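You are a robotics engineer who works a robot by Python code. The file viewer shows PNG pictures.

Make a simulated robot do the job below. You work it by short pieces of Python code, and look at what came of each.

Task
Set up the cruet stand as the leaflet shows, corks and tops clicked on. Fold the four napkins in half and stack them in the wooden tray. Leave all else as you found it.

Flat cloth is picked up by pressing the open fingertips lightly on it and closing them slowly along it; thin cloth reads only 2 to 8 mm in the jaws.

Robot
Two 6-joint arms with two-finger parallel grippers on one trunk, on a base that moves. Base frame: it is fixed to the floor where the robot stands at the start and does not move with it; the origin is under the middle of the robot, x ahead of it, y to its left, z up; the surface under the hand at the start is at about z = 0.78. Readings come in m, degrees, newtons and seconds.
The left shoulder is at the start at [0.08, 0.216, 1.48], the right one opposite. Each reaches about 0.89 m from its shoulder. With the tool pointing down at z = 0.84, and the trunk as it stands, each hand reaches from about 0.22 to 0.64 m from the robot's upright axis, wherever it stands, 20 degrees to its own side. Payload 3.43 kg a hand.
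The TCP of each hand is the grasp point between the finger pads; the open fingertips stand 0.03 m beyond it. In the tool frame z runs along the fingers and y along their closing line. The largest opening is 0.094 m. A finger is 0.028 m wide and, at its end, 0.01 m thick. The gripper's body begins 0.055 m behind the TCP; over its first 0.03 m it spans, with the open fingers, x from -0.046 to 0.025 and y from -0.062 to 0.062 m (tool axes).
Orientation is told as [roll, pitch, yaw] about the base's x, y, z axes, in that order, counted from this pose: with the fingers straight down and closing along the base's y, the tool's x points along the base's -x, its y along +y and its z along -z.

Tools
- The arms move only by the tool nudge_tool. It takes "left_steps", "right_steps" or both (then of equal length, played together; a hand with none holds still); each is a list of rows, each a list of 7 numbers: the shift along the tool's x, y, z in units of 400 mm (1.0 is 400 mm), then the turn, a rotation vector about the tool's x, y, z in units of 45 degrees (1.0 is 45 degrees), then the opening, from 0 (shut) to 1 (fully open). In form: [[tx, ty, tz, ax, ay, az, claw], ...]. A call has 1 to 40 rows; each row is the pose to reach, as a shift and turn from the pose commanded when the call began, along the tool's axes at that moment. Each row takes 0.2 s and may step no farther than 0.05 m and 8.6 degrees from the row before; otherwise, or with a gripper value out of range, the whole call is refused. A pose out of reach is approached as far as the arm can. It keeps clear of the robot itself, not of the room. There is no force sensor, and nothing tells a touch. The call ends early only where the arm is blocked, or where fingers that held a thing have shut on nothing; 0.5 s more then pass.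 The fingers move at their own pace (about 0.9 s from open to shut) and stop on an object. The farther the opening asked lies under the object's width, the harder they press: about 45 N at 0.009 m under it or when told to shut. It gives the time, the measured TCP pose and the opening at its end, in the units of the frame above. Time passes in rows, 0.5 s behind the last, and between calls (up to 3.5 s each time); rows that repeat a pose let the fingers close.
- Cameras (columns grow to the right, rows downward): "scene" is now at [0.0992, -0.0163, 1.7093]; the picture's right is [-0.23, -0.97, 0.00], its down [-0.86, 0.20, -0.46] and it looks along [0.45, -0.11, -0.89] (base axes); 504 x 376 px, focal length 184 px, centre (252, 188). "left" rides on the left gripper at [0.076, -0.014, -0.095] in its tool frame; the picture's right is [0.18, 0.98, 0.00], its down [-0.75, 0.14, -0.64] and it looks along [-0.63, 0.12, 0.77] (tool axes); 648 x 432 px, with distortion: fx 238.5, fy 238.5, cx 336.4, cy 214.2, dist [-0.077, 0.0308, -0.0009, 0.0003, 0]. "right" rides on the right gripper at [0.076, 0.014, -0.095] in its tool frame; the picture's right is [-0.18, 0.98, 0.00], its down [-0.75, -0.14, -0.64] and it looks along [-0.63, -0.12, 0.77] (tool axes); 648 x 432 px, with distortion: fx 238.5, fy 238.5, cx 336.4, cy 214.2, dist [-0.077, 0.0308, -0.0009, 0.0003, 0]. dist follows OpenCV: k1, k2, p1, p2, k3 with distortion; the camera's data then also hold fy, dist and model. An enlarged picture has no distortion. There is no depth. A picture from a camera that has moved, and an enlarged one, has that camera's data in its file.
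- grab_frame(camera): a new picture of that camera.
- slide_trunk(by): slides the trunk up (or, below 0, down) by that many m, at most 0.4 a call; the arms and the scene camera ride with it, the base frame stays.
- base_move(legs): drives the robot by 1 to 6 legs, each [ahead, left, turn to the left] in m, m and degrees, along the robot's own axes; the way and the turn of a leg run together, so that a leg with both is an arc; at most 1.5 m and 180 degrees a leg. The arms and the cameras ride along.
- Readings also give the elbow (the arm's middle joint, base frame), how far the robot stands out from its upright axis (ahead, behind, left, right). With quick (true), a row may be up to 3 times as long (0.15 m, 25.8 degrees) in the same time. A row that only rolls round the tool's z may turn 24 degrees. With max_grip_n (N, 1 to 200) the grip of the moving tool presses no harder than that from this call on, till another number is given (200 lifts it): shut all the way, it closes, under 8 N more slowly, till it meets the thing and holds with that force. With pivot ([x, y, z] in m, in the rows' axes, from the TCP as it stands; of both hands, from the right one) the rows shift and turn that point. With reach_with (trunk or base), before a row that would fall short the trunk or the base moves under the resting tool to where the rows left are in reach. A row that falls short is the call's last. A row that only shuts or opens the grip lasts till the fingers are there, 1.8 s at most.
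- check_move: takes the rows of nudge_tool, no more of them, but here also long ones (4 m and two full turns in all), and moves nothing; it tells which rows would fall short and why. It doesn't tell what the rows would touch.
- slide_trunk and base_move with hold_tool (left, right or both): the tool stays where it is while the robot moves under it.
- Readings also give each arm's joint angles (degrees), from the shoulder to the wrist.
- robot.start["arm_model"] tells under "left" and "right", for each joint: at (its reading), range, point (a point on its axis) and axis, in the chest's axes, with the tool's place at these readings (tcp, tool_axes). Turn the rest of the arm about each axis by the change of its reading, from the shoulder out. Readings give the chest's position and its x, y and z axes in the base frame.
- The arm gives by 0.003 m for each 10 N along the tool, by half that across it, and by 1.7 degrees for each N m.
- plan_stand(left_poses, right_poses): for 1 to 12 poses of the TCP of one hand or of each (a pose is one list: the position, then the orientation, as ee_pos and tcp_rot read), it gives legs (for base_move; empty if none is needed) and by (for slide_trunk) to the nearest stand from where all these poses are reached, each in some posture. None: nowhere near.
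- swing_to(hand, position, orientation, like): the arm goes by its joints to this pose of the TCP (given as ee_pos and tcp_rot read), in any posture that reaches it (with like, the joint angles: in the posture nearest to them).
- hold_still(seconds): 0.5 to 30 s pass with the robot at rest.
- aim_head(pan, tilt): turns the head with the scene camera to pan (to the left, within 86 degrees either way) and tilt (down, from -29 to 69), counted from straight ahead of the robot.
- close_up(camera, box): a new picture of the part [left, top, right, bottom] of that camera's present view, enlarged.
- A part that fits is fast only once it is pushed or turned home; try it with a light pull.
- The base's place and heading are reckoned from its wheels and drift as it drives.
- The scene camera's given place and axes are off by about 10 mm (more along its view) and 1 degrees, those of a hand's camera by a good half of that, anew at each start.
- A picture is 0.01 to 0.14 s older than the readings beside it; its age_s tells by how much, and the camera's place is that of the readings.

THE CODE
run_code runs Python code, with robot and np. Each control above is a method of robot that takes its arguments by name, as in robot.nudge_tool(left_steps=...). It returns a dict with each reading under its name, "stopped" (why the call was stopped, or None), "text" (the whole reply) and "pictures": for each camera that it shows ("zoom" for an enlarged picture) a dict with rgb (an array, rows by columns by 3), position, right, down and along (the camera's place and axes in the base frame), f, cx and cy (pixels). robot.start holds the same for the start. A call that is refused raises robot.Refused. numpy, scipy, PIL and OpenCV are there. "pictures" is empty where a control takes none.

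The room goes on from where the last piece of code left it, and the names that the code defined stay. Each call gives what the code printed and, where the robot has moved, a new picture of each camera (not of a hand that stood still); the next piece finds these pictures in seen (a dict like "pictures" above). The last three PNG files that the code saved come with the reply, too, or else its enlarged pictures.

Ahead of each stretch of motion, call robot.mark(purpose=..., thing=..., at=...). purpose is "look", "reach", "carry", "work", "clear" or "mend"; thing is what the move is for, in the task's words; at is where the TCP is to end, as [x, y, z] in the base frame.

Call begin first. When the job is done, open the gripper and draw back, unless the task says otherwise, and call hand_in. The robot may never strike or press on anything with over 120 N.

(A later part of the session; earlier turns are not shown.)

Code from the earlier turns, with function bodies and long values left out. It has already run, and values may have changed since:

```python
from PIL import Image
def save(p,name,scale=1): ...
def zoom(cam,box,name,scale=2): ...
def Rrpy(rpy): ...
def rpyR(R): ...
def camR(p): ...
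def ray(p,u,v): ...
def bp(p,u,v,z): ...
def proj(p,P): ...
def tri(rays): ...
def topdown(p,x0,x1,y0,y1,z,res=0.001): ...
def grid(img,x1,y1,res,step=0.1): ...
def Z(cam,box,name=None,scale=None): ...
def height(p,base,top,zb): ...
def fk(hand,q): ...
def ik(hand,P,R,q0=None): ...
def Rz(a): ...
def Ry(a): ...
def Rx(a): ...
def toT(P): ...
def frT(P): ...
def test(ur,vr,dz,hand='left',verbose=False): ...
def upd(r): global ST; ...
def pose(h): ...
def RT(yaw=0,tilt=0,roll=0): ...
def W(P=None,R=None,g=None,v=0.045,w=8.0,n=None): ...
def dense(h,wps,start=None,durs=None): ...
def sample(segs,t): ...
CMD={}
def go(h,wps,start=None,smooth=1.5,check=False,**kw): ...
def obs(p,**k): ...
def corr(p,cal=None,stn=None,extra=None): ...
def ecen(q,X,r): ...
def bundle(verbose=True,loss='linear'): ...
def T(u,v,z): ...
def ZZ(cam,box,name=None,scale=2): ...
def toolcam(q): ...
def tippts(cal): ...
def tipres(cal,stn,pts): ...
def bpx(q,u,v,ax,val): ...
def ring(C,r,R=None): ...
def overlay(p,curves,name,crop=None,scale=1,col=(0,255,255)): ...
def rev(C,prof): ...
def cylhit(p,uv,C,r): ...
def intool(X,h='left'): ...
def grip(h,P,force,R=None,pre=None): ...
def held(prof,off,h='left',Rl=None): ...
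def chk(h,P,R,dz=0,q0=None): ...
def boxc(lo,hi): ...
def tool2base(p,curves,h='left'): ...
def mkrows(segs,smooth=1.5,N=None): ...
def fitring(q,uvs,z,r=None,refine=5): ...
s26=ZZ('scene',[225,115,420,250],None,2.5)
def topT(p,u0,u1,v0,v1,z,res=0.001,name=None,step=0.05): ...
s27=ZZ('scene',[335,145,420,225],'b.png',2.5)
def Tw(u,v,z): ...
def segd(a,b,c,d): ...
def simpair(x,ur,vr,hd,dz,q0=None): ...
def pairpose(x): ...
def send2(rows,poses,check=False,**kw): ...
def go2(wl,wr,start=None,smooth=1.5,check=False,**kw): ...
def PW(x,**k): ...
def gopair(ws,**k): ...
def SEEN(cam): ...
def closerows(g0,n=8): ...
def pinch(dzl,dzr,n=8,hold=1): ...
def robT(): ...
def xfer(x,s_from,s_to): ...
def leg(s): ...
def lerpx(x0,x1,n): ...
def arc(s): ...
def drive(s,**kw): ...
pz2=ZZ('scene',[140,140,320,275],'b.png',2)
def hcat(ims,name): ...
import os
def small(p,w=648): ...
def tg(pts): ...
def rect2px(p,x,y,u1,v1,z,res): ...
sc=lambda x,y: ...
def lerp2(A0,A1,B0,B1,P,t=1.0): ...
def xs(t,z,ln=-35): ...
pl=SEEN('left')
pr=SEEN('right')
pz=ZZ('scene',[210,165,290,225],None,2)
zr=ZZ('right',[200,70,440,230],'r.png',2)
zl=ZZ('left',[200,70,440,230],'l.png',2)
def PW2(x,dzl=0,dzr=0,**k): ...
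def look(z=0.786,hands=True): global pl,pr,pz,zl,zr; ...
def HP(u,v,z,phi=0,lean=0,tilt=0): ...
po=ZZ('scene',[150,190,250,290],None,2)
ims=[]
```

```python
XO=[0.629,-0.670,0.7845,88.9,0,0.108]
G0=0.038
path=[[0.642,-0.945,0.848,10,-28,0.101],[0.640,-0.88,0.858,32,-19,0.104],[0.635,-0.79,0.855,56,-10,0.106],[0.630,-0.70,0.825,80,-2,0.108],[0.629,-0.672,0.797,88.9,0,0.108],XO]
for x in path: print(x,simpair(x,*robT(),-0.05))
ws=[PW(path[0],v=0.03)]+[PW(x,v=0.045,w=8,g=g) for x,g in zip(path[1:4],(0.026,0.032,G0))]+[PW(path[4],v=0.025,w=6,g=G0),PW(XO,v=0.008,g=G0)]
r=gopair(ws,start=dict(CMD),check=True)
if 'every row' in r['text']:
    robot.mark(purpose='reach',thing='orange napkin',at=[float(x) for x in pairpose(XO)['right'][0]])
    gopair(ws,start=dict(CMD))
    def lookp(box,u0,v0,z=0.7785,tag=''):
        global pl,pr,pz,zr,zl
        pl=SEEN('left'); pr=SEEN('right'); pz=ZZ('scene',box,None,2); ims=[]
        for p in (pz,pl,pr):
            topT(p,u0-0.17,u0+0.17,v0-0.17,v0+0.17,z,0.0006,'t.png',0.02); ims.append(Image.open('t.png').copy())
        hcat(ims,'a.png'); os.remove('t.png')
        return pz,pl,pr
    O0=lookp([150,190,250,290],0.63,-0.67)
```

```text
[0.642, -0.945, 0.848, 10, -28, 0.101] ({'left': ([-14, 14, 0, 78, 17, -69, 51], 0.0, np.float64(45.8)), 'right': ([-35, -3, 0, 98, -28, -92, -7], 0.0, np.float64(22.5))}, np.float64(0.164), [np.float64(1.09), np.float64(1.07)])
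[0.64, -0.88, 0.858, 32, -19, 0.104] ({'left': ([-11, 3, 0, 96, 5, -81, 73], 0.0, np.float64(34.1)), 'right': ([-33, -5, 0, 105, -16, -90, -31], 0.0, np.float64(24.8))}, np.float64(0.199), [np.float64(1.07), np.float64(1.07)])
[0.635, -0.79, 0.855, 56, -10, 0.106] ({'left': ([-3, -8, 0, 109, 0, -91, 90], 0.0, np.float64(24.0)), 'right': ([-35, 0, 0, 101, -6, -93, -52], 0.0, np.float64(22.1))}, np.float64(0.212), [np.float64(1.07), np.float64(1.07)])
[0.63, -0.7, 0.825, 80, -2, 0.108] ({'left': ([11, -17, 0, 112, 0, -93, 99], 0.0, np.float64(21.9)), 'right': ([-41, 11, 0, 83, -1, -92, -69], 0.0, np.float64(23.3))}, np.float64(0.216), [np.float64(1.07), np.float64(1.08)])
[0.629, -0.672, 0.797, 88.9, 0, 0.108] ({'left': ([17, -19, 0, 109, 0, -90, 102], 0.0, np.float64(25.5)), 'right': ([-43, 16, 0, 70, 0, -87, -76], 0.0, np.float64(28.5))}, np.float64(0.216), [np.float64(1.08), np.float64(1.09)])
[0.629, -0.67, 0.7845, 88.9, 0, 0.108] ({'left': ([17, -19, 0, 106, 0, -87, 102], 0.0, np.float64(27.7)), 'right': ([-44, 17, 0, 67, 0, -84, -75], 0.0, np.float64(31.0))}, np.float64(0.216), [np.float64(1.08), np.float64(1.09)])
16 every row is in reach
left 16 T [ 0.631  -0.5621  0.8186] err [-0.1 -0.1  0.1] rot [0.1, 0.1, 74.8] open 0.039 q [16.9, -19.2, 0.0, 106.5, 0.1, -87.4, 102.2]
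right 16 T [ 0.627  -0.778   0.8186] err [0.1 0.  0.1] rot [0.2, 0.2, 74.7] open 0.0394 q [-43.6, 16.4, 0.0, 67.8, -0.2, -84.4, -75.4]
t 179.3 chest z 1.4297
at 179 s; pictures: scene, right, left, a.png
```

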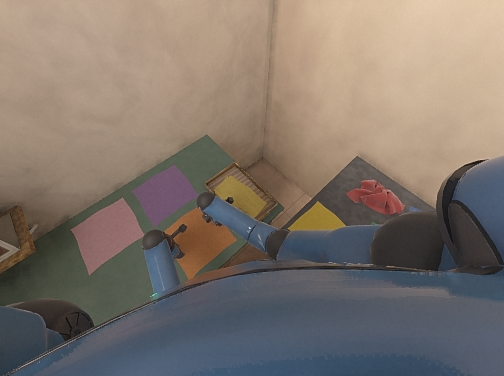

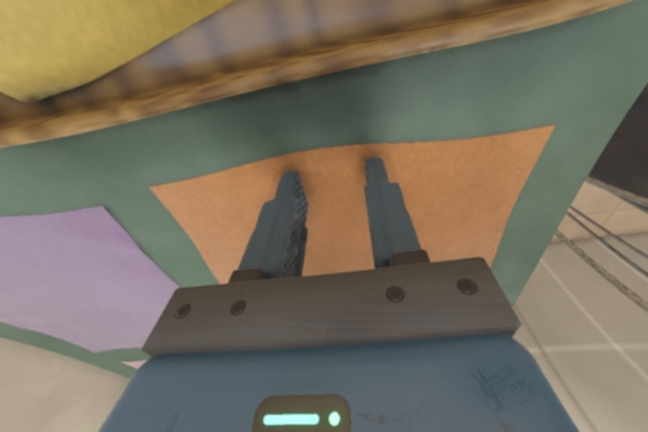

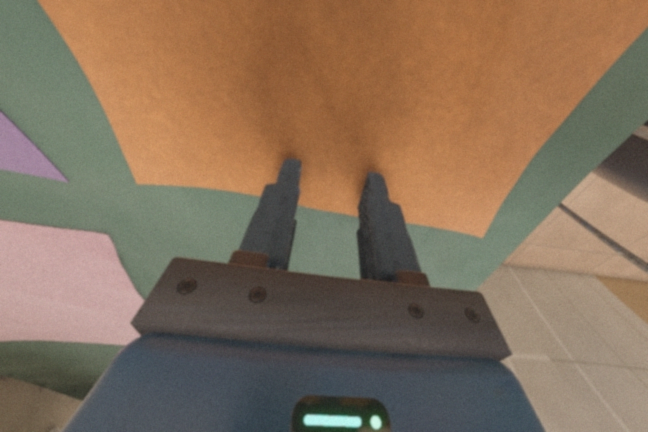

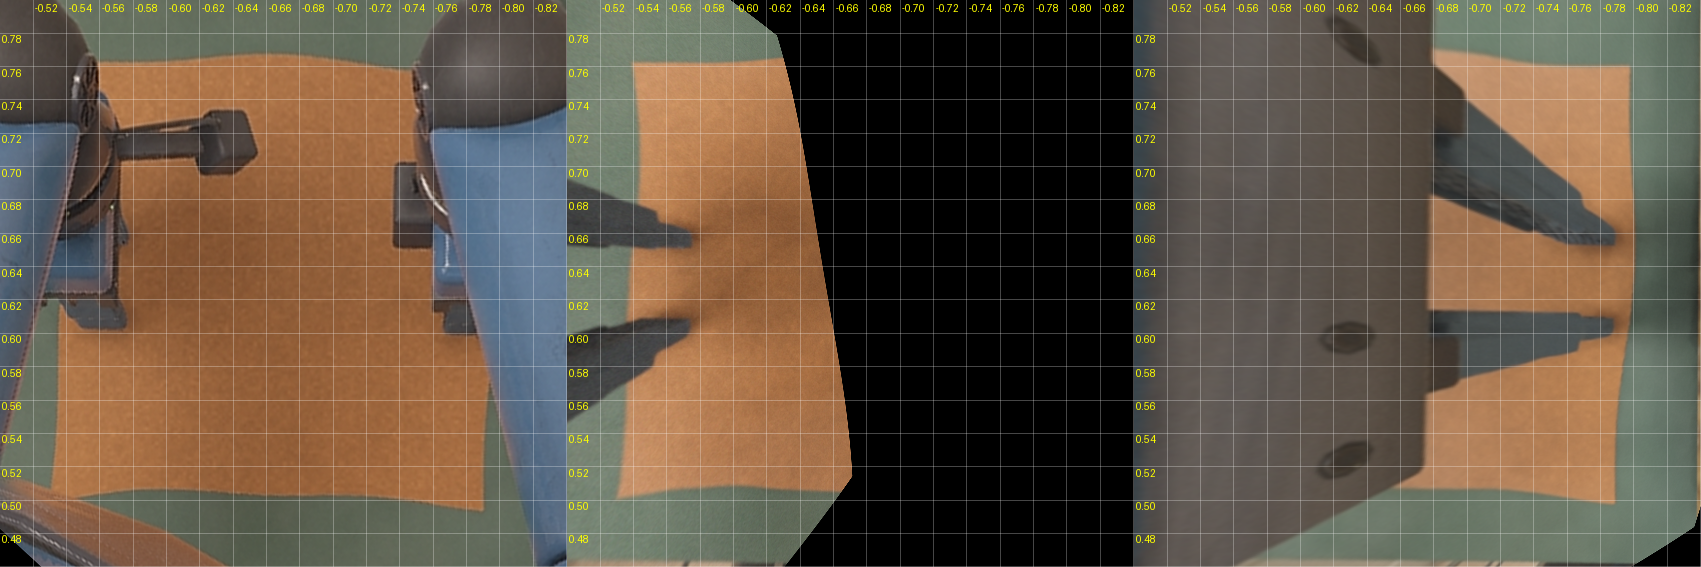

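```python
XP=[0.6285,-0.670,0.7748,88.1,0,0.108]
robot.mark(purpose='reach',thing='orange napkin',at=[float(x) for x in pairpose(XP)['right'][0]])
gopair([PW([*XP[:2],0.781,*XP[3:]],v=0.005),PW(XP,v=0.004)],start=dict(CMD),smooth=1)
def close2(gs,eps=0.0002):
    rows={};poses={}
    for h in ('left','right'):
        rows[h]=[[0.0,0.0,float(eps*((i+1)%2)/0.4) if i<len(gs)-1 else 0.0,0.0,0.0,0.0,float(g/0.094)] for i,g in enumerate(gs)]; poses[h]=[CMD[h]]
    return send2(rows,poses)
```

```text
left 4 T [ 0.6318 -0.5617  0.8118] err [-0.3  0.4  3. ] rot [-0.1, -0.2, 74.0] open 0.0374 q [16.8, -18.8, 0.0, 105.0, -0.2, -86.1, 101.4]
right 4 T [ 0.6245 -0.7776  0.8112] err [-0.4  0.4  2.4] rot [-0.1, 0.1, 73.9] open 0.0378 q [-43.6, 16.3, 0.0, 66.5, -0.1, -82.8, -74.5]
t 180.9 chest z 1.4298
at 181 s; pictures: scene, right, left
```

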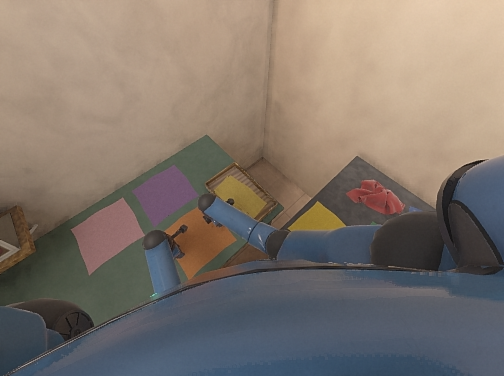

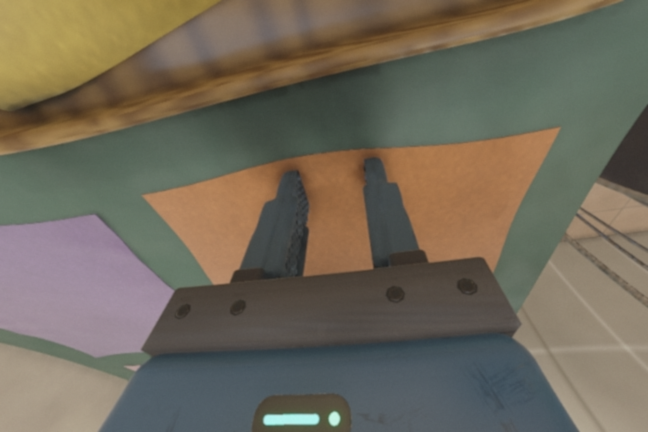

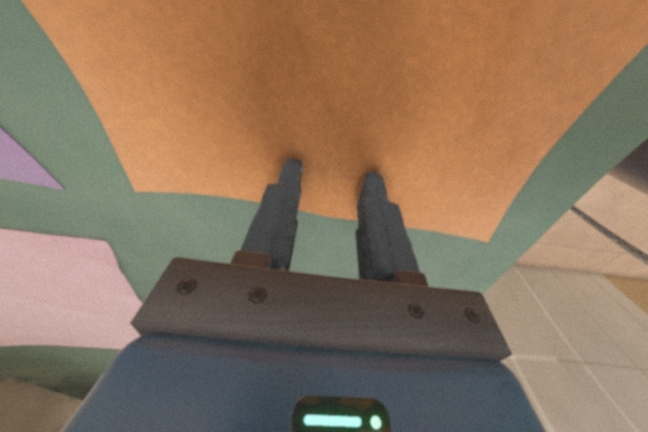

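```python
def close2(gs,dz=(0.0005,0.0005)):
    rows={};poses={}; n=len(gs)
    for h,d in zip(('left','right'),dz):
        P,R=CMD[h]; rows[h]=[[0.0,0.0,float(d*(i+1)/n/0.4),0.0,0.0,0.0,float(g/0.094)] for i,g in enumerate(gs)]; poses[h]=[(P+d*R[:,2],R)]
    return send2(rows,poses)
close2([0.0345,0.031,0.0275,0.024,0.0205],dz=(0.0002,0.0007))
O1=lookp([150,190,250,290],0.63,-0.67)
zr=ZZ('right',[200,70,460,240],'r.png',2)
zl=ZZ('left',[200,70,460,240],'l.png',2)
```

```text
left 5 T [ 0.6316 -0.5617  0.8118] err [-0.5  0.3  3.2] rot [-0.1, 0.0, 74.1] open 0.0207 q [17.0, -18.8, 0.0, 104.9, 0.0, -86.1, 101.3]
right 5 T [ 0.6244 -0.7774  0.8111] err [-0.5  0.6  3. ] rot [-0.2, 0.2, 74.0] open 0.0211 q [-43.7, 16.3, 0.0, 66.4, -0.3, -82.7, -74.5]
t 183.3 chest z 1.4298
at 183 s; pictures: scene, right, left, a.png, r.png, l.png
```

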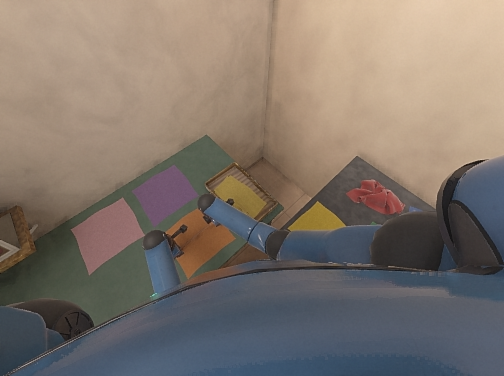

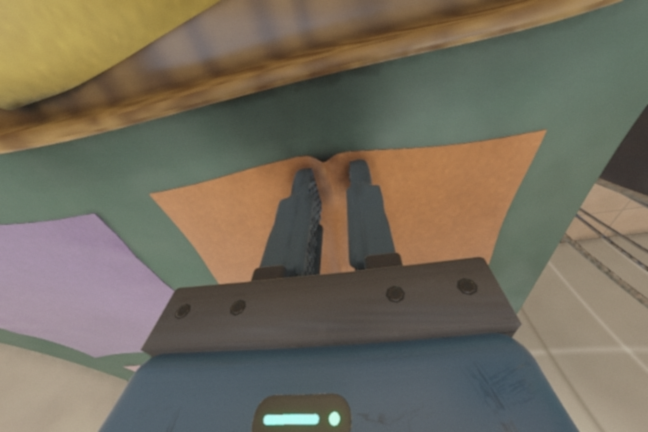

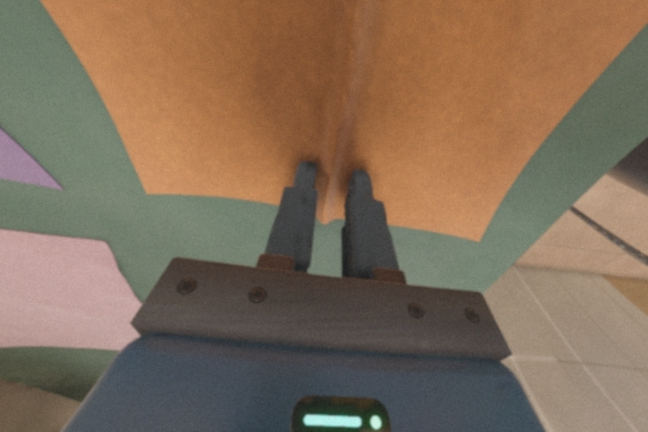

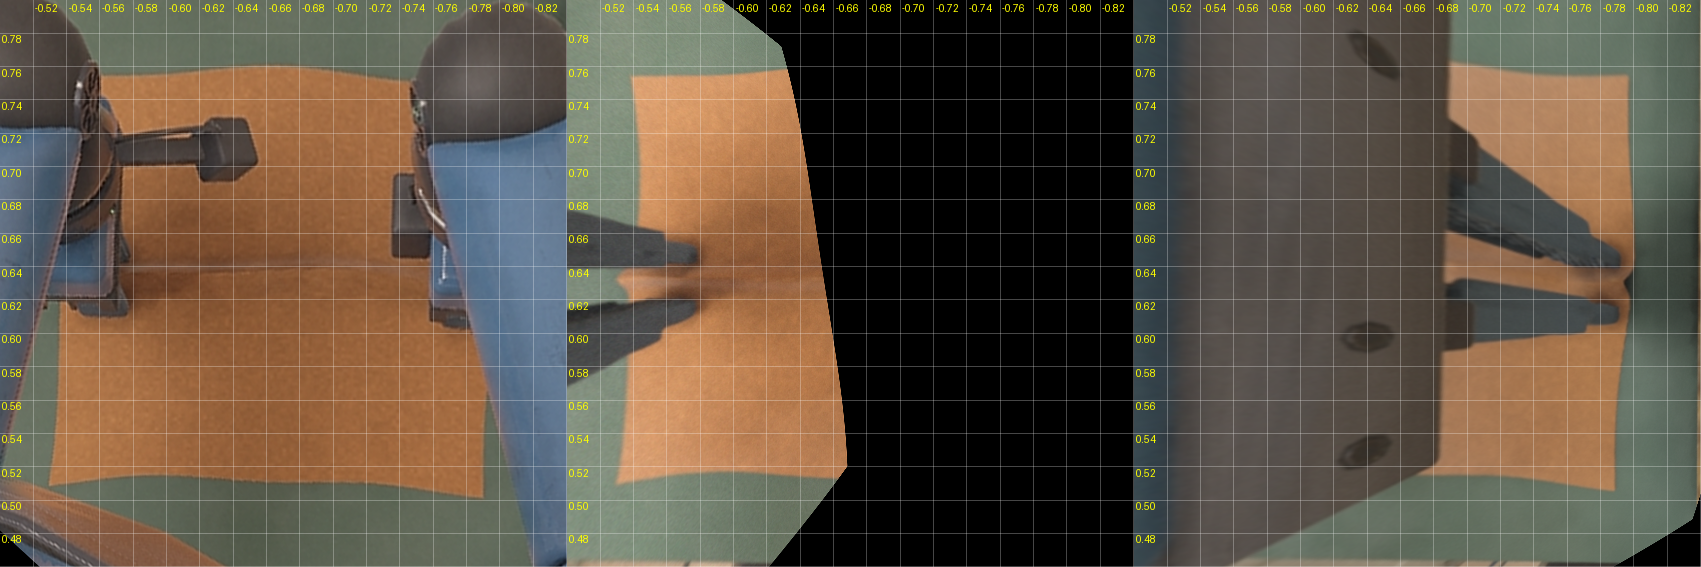

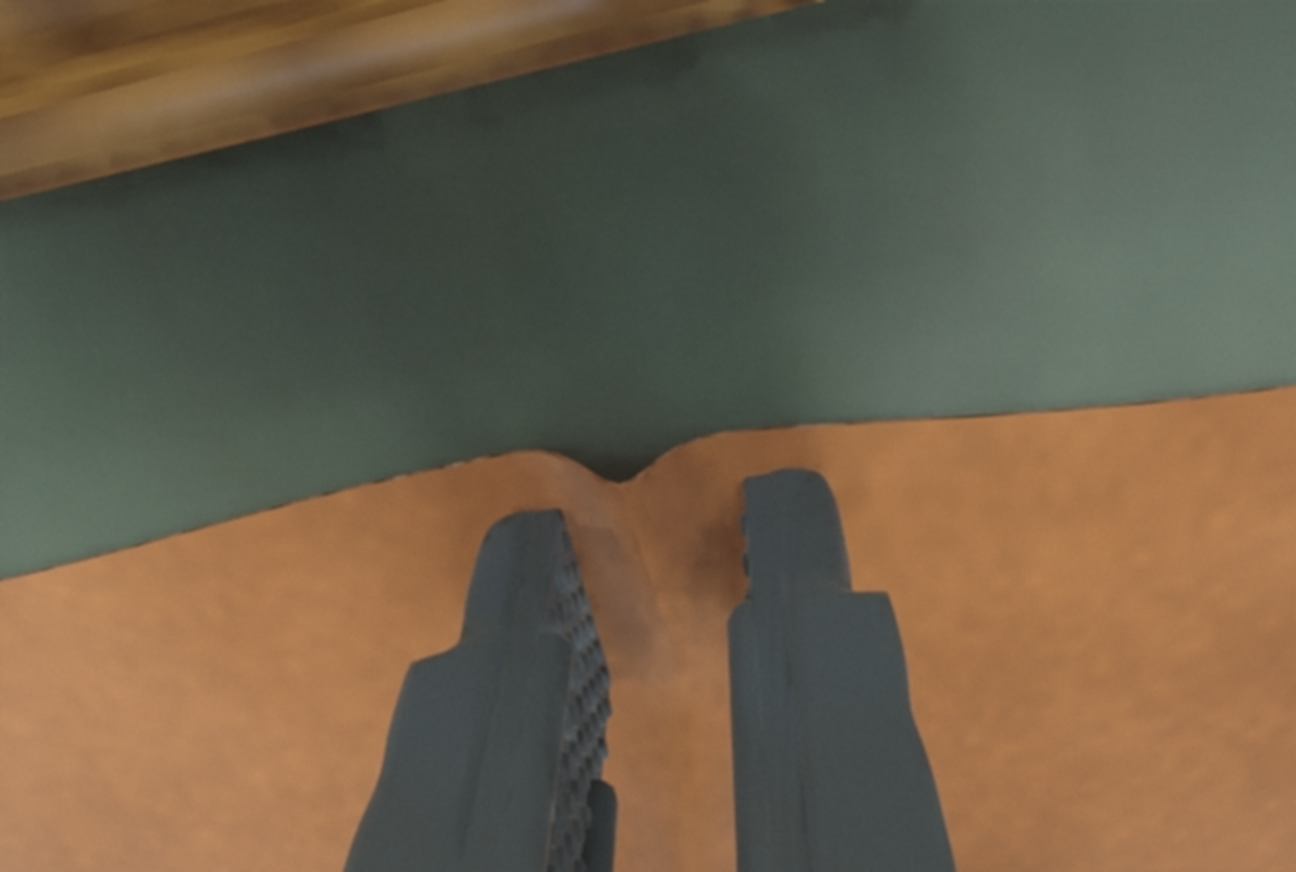

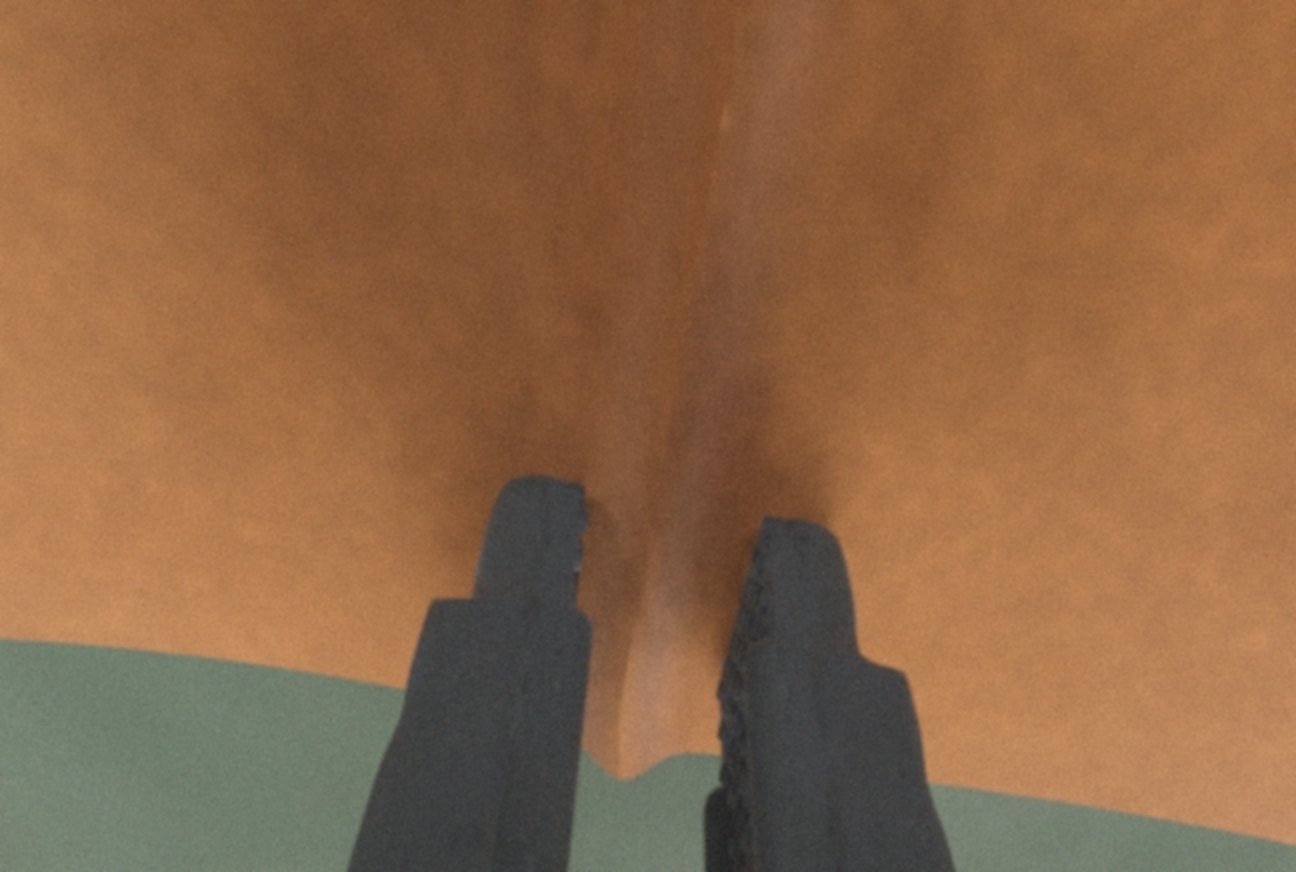

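```python
close2([0.017,0.0135,0.009,0.0045,0.0,0.0],dz=(0.0001,0.0001))
O2=lookp([150,190,250,290],0.63,-0.67)
zr=ZZ('right',[200,70,460,240],'r.png',2)
zl=ZZ('left',[200,70,460,240],'l.png',2)
```

```text
STOPPED: stopped in row 4 (left hand): the held thing left the tool; the commanded pose is now the measured one
left 6 T [ 0.632 -0.562  0.812] err [-0.1  0.   3.5] rot [0.0, -0.3, 73.9] open 0.0039 q [16.6, -18.8, 0.0, 105.1, -0.3, -86.4, 101.5]
right 6 T [ 0.6256 -0.7775  0.8113] err [0.7 0.5 3.3] rot [-0.1, 0.1, 73.9] open 0.0047 q [-43.6, 16.4, 0.0, 66.6, -0.1, -82.9, -74.5]
t 185.8 chest z 1.4295
at 186 s; pictures: scene, right, left, a.png, r.png, l.png
```

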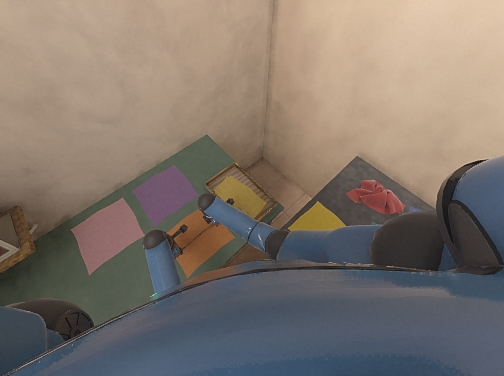

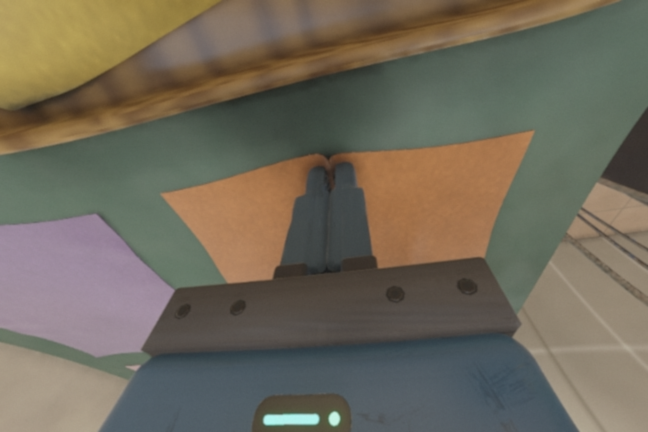

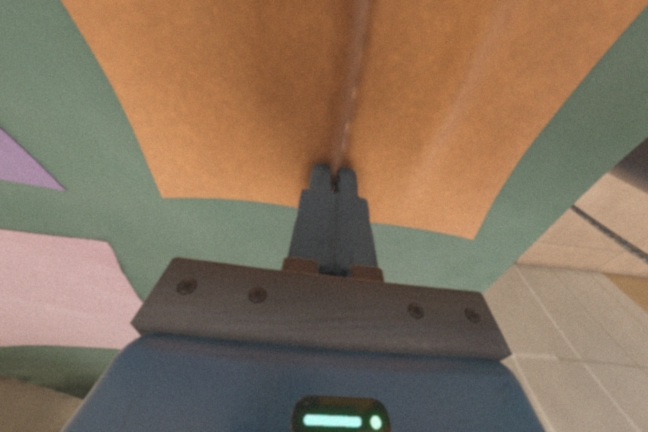

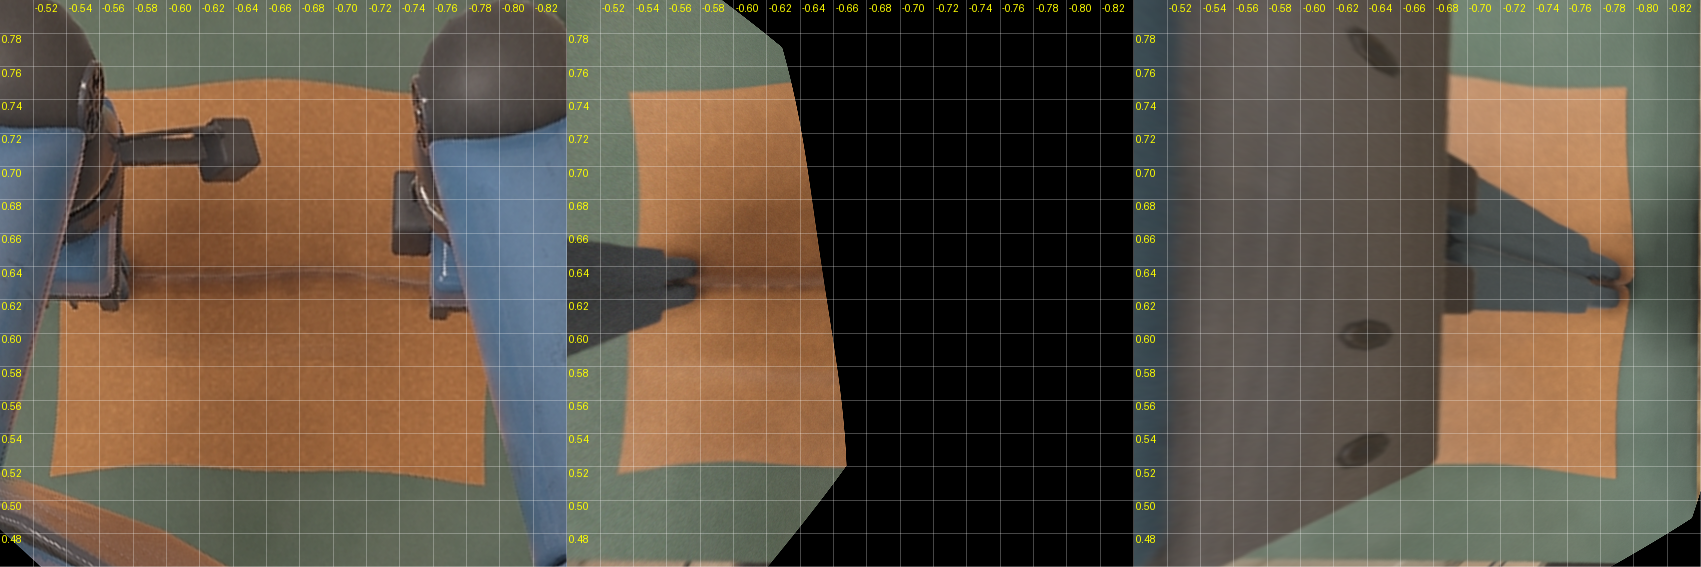

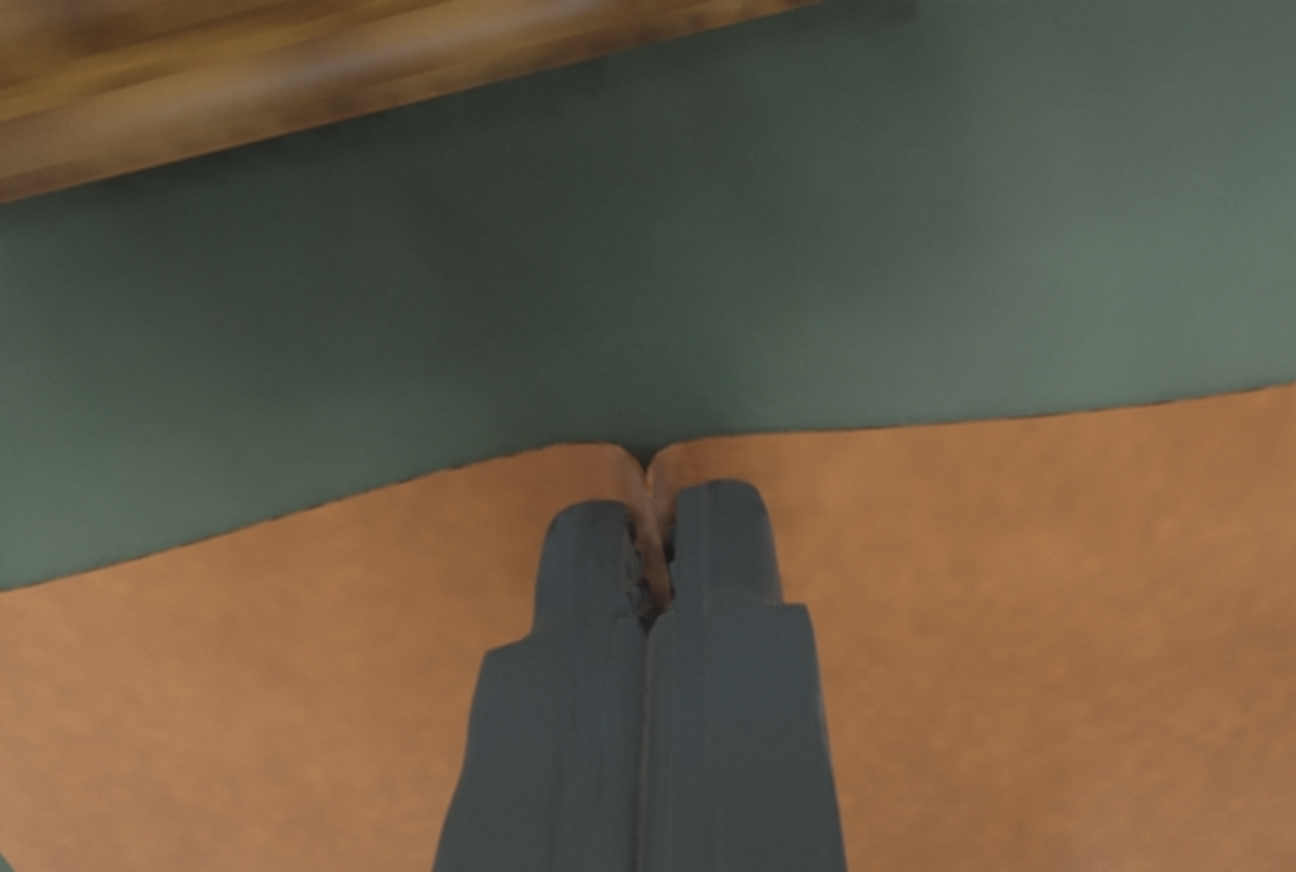

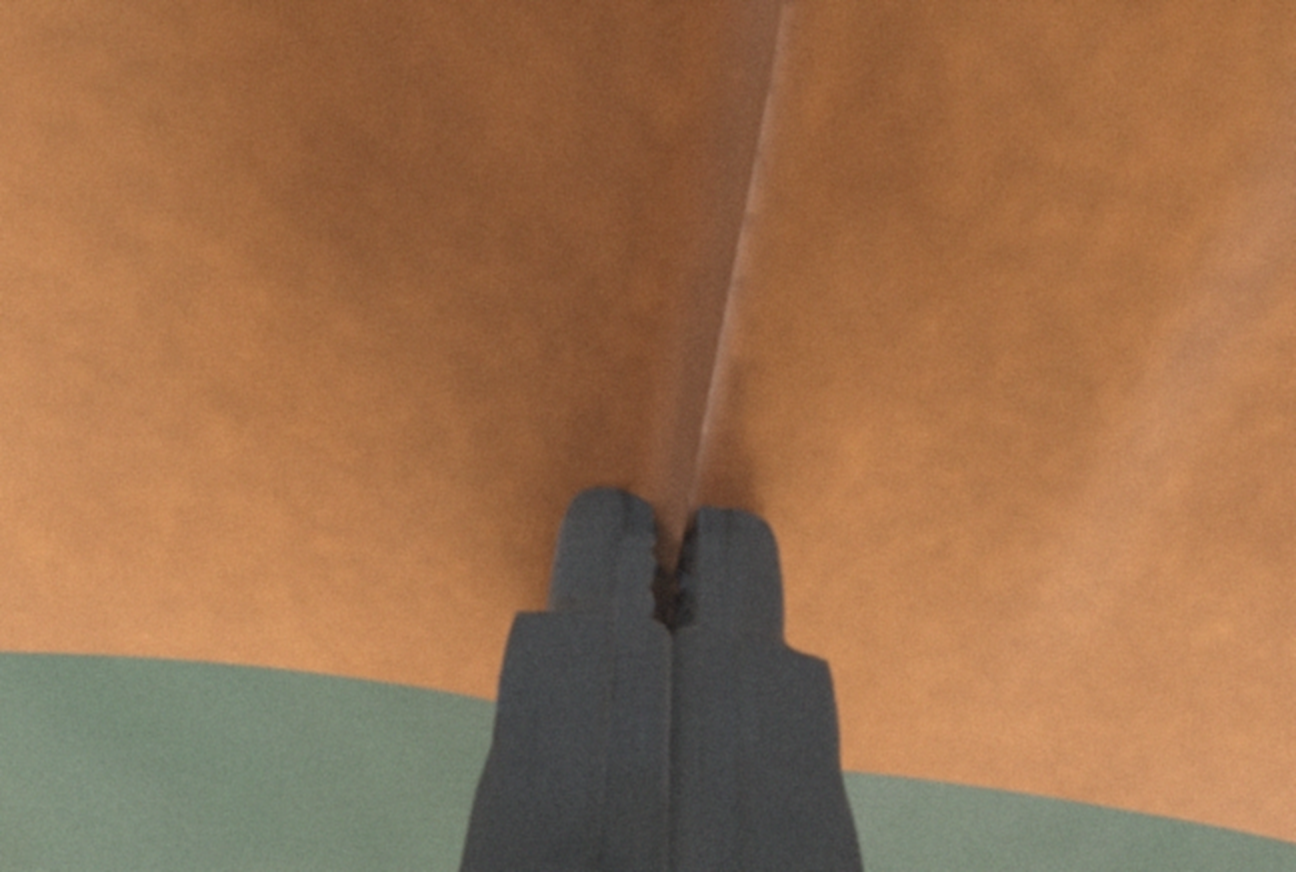

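```python
for h in CMD: CMD[h]=pose(h)
r=close2([0.0],dz=(0.001,0.001))
print(r['stopped'])
if not r['stopped']:
    robot.mark(purpose='work',thing='orange napkin',at=[float(x) for x in pairpose([0.632,-0.70,0.925,80,-5,0.108])['right'][0]])
    gopair([PW([0.6288,-0.670,0.80,88.3,0,0.108],v=0.012),PW([0.6288,-0.672,0.87,88.3,0,0.108],v=0.025),PW([0.631,-0.69,0.925,83,-6,0.1083],v=0.025)],start=dict(CMD),smooth=1.5)
    zr=ZZ('right',[200,50,460,220],'r.png',2)
    zl=ZZ('left',[200,50,460,220],'l.png',2)
    pz=ZZ('scene',[130,170,270,275],'a.png',2)
```

```text
left 1 T [ 0.633  -0.5621  0.8119] err [ 1.  -0.1  0.9] rot [-0.1, -0.3, 73.9] open 0.002 q [16.6, -18.6, 0.0, 104.9, -0.3, -86.3, 101.5]
right 1 T [ 0.6257 -0.7774  0.8112] err [0.1 0.1 0.9] rot [-0.1, 0.1, 73.9] open 0.002 q [-43.6, 16.4, 0.0, 66.4, -0.1, -82.8, -74.5]
t 186.7 chest z 1.4297
None
left 9 T [ 0.6415 -0.582   0.9587] err [ 0.8  0.  -0.1] rot [-5.8, 0.0, 68.9] open 0.002 q [11.8, -18.7, 0.0, 131.4, -1.2, -107.0, 100.9]
right 9 T [ 0.6146 -0.797   0.9584] err [ 0.3  0.1 -0.4] rot [-6.0, -0.2, 69.0] open 0.002 q [-42.3, 10.7, 0.0, 100.9, -1.9, -105.8, -71.6]
t 189.0 chest z 1.4297
at 189 s; pictures: scene, right, left, r.png, l.png, a.png
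```

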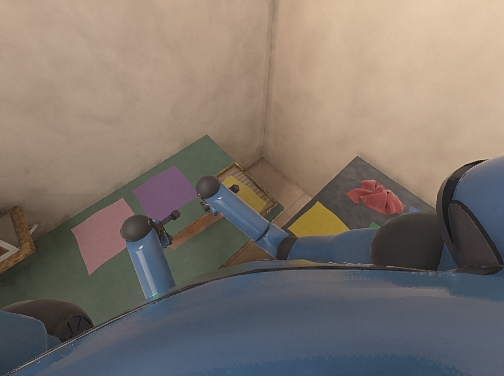

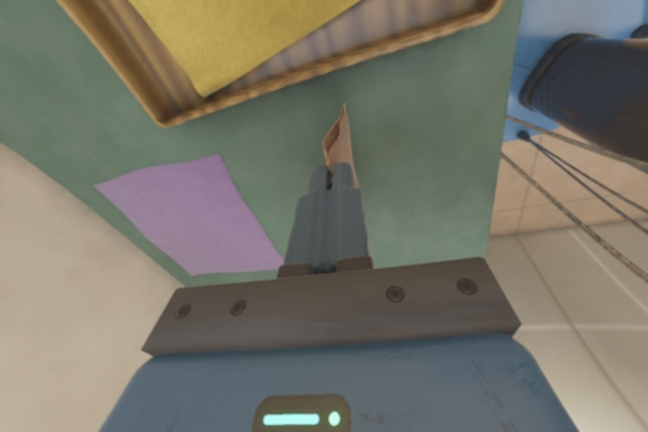

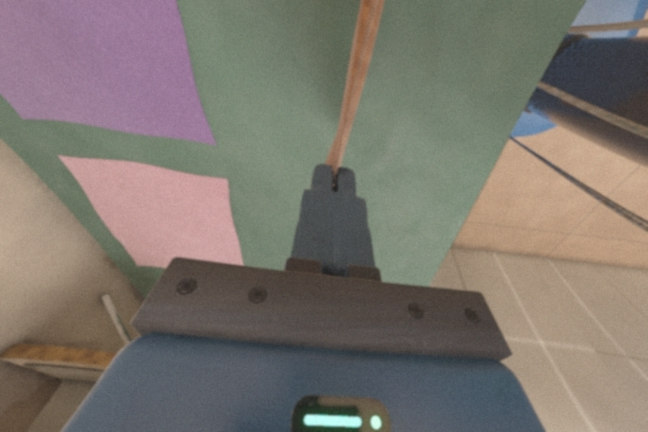

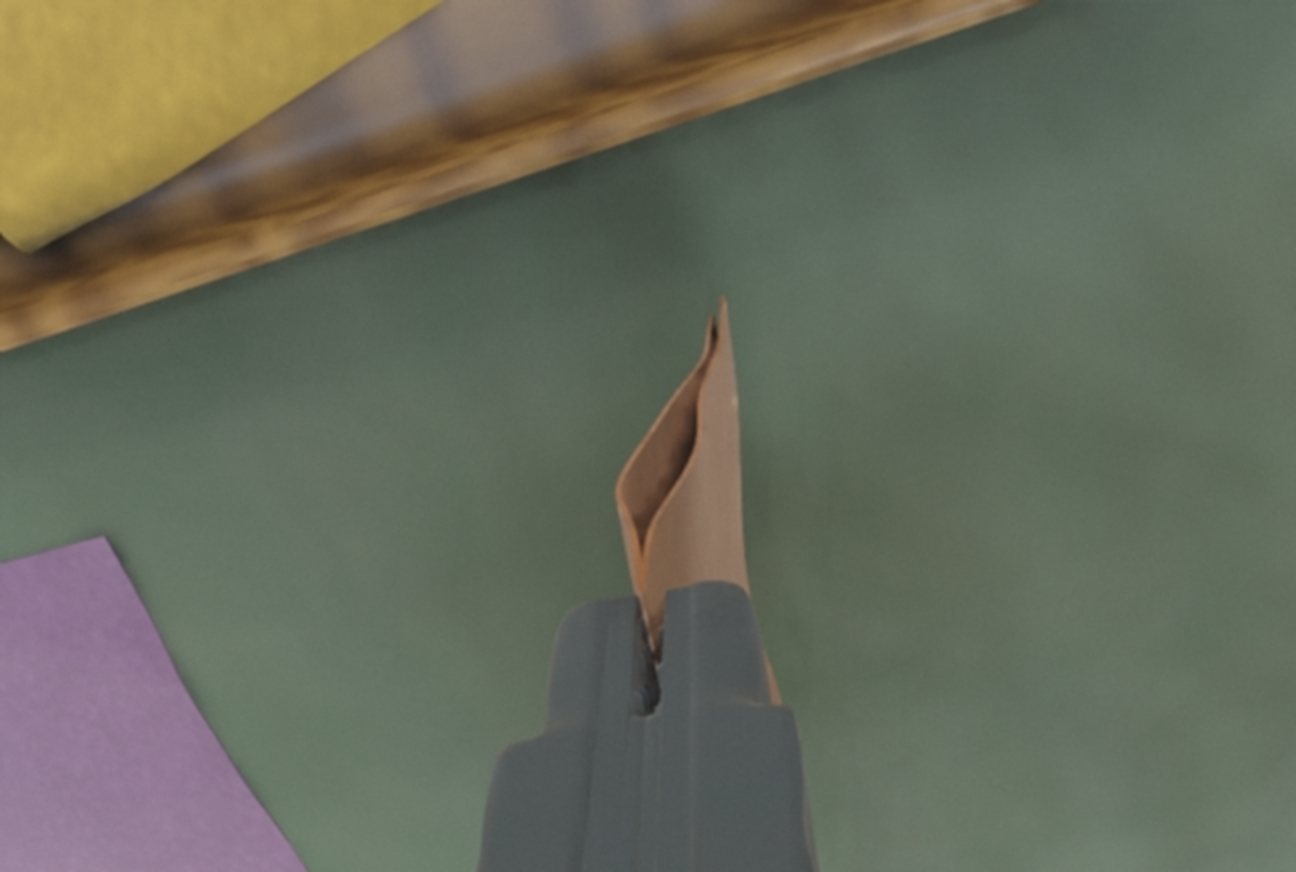

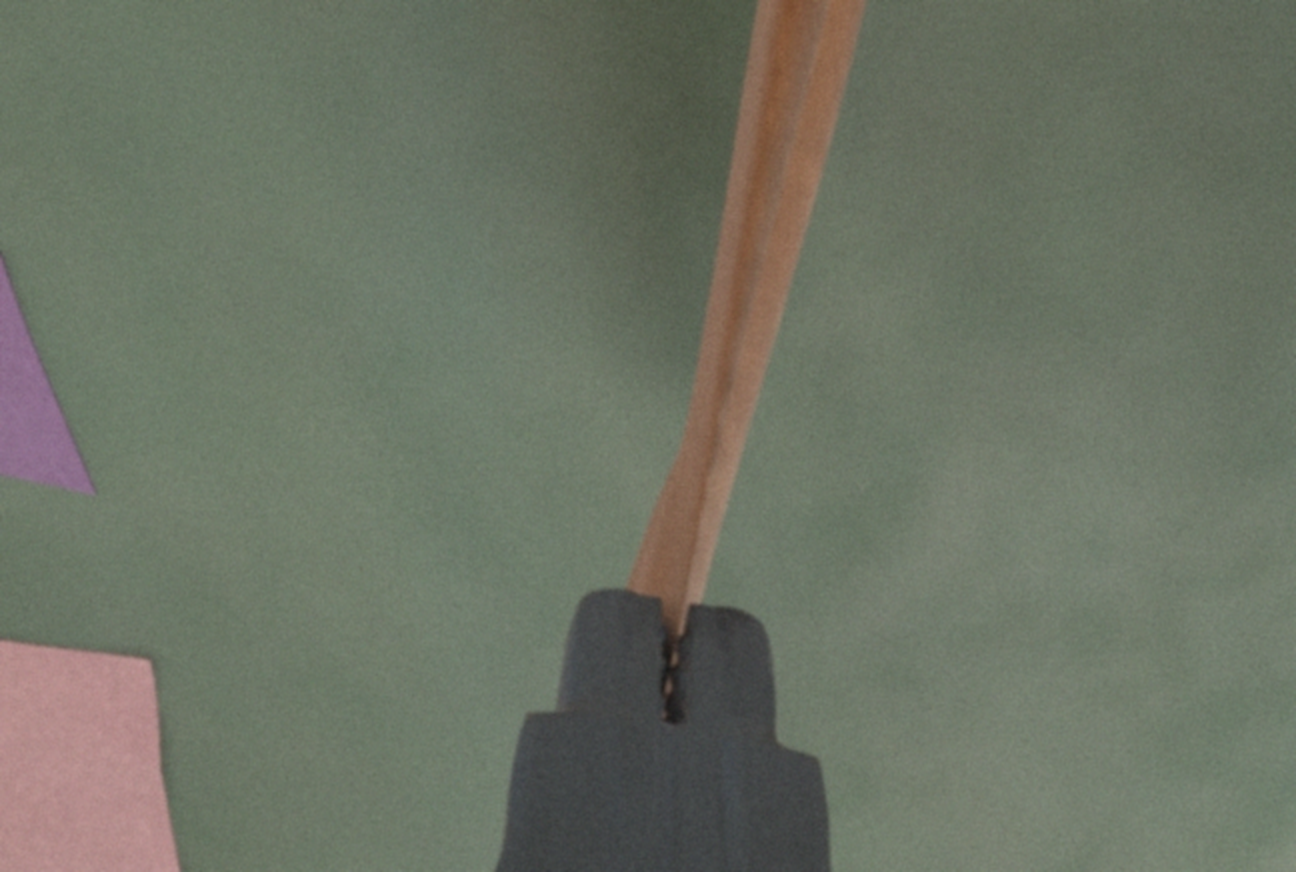

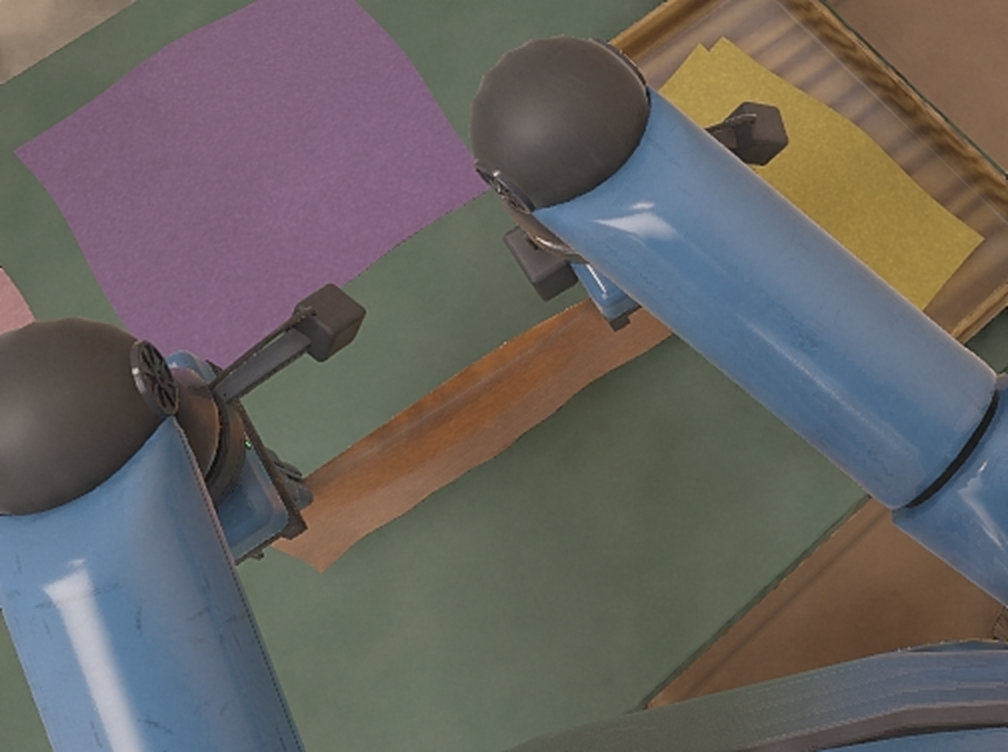

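```python
def laypath(a,zf,uc=0.657,vf=-0.896,ph=3):
    return [([uc-0.003,-1.083,0.948,0,-29,a],0.04),([uc-0.003,-1.080,0.905,0,-34,a],0.022),([uc-0.002,-1.045,0.874,0,-33,a],0.02),([uc-0.001,-0.99,0.850,ph/3,-32,a],0.02),([uc,-0.935,0.829,ph*0.8,-31,a],0.018),([uc,vf,zf,ph,-30,a],0.013)]
a=0.1083
car=[([0.634,-0.745,0.952,69,-12,a],0.03),([0.639,-0.82,0.957,53,-16,a],0.04),([0.644,-0.895,0.957,37,-20,a],0.04),([0.648,-0.97,0.956,22,-23,a],0.04),([0.652,-1.035,0.954,9,-26,a],0.04)]
pp=car+laypath(a,0.806)
for x,v in pp: print(x,simpair(x,*robT(),-0.05))
ws=[PW(x,v=v,w=6) for x,v in pp]
r=gopair(ws,start=dict(CMD),check=True,smooth=2)
if 'every row' in r['text']:
    robot.mark(purpose='carry',thing='orange napkin',at=[float(x) for x in pairpose(pp[-1][0])['right'][0]])
    gopair(ws,start=dict(CMD),smooth=2)
    look(0.788)
```

```text
[0.634, -0.745, 0.952, 69, -12, 0.1083] ({'left': ([3, -13, 0, 131, -1, -106, 96], 0.0, np.float64(8.8)), 'right': ([-39, 5, 0, 113, -6, -107, -63], 0.0, np.float64(8.1))}, np.float64(0.216), [np.float64(1.07), np.float64(1.07)])
[0.639, -0.82, 0.957, 53, -16, 0.1083] ({'left': ([-7, -4, 0, 123, 0, -103, 90], 0.0, np.float64(12.2)), 'right': ([-33, 0, 0, 118, -11, -106, -54], 0.0, np.float64(9.2))}, np.float64(0.216), [np.float64(1.07), np.float64(1.07)])
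[0.644, -0.895, 0.957, 37, -20, 0.1083] ({'left': ([-12, 6, 0, 110, 4, -97, 81], 0.0, np.float64(18.3)), 'right': ([-28, -2, 0, 120, -16, -104, -45], 0.0, np.float64(10.8))}, np.float64(0.214), [np.float64(1.07), np.float64(1.07)])
[0.648, -0.97, 0.956, 22, -23, 0.1083] ({'left': ([-17, 18, 0, 94, 8, -90, 71], 0.0, np.float64(25.5)), 'right': ([-23, -2, 0, 118, -21, -104, -36], 0.0, np.float64(11.0))}, np.float64(0.203), [np.float64(1.1), np.float64(1.07)])
[0.652, -1.035, 0.954, 9, -26, 0.1083] ({'left': ([-20, 29, 0, 74, 13, -81, 60], 0.0, np.float64(34.3)), 'right': ([-19, 1, 0, 114, -25, -104, -28], 0.0, np.float64(10.9))}, np.float64(0.186), [np.float64(1.13), np.float64(1.07)])
[0.654, -1.083, 0.948, 0, -29, 0.1083] ({'left': ([-22, 40, 0, 53, 18, -71, 49], 0.0, np.float64(44.5)), 'right': ([-17, 4, 0, 109, -29, -103, -22], 0.0, np.float64(11.8))}, np.float64(0.171), [np.float64(1.18), np.float64(1.07)])
[0.654, -1.08, 0.905, 0, -34, 0.1083] ({'left': ([-20, 38, 0, 48, 24, -60, 43], 0.0, np.float64(45.6)), 'right': ([-20, 1, 0, 101, -34, -95, -15], 0.0, np.float64(19.9))}, np.float64(0.17), [np.float64(1.17), np.float64(1.07)])
[0.655, -1.045, 0.874, 0, -33, 0.1083] ({'left': ([-18, 33, 0, 50, 25, -60, 40], 0.0, np.float64(48.2)), 'right': ([-25, 1, 0, 97, -33, -94, -9], 0.0, np.float64(21.3))}, np.float64(0.165), [np.float64(1.15), np.float64(1.07)])
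[0.656, -0.99, 0.85, 1.0, -32, 0.1083] ({'left': ([-14, 25, 0, 59, 25, -63, 38], 0.0, np.float64(52.0)), 'right': ([-33, 0, 0, 94, -32, -94, -1], 0.0, np.float64(20.7))}, np.float64(0.158), [np.float64(1.12), np.float64(1.07)])
[0.657, -0.935, 0.829, 2.4000000000000004, -31, 0.1083] ({'left': ([-10, 19, 0, 66, 25, -65, 36], 0.0, np.float64(49.9)), 'right': ([-41, 1, 0, 89, -31, -95, 7], 0.0, np.float64(20.5))}, np.float64(0.149), [np.float64(1.1), np.float64(1.07)])
[0.657, -0.896, 0.806, 3, -30, 0.1083] ({'left': ([-6, 15, 0, 68, 25, -65, 32], 0.0, np.float64(50.1)), 'right': ([-46, 3, 0, 84, -29, -93, 13], 0.0, np.float64(21.8))}, np.float64(0.143), [np.float64(1.09), np.float64(1.07)])
31 every row is in reach
left 31 T [ 0.7649 -0.8738  0.8359] err [ 0.6 -0.4  0.5] rot [-30.1, -0.1, -11.6] open 0.002 q [-6.4, 15.0, 0.0, 67.9, 25.4, -65.0, 31.9]
right 31 T [ 0.5486 -0.8843  0.8348] err [ 0.6  0.3 -0.6] rot [-30.0, -0.2, -11.3] open 0.002 q [-45.9, 2.4, 0.0, 84.0, -29.3, -93.2, 13.2]
t 196.1 chest z 1.4297
at 196 s; pictures: scene, right, left, a.png, r.png, l.png
```

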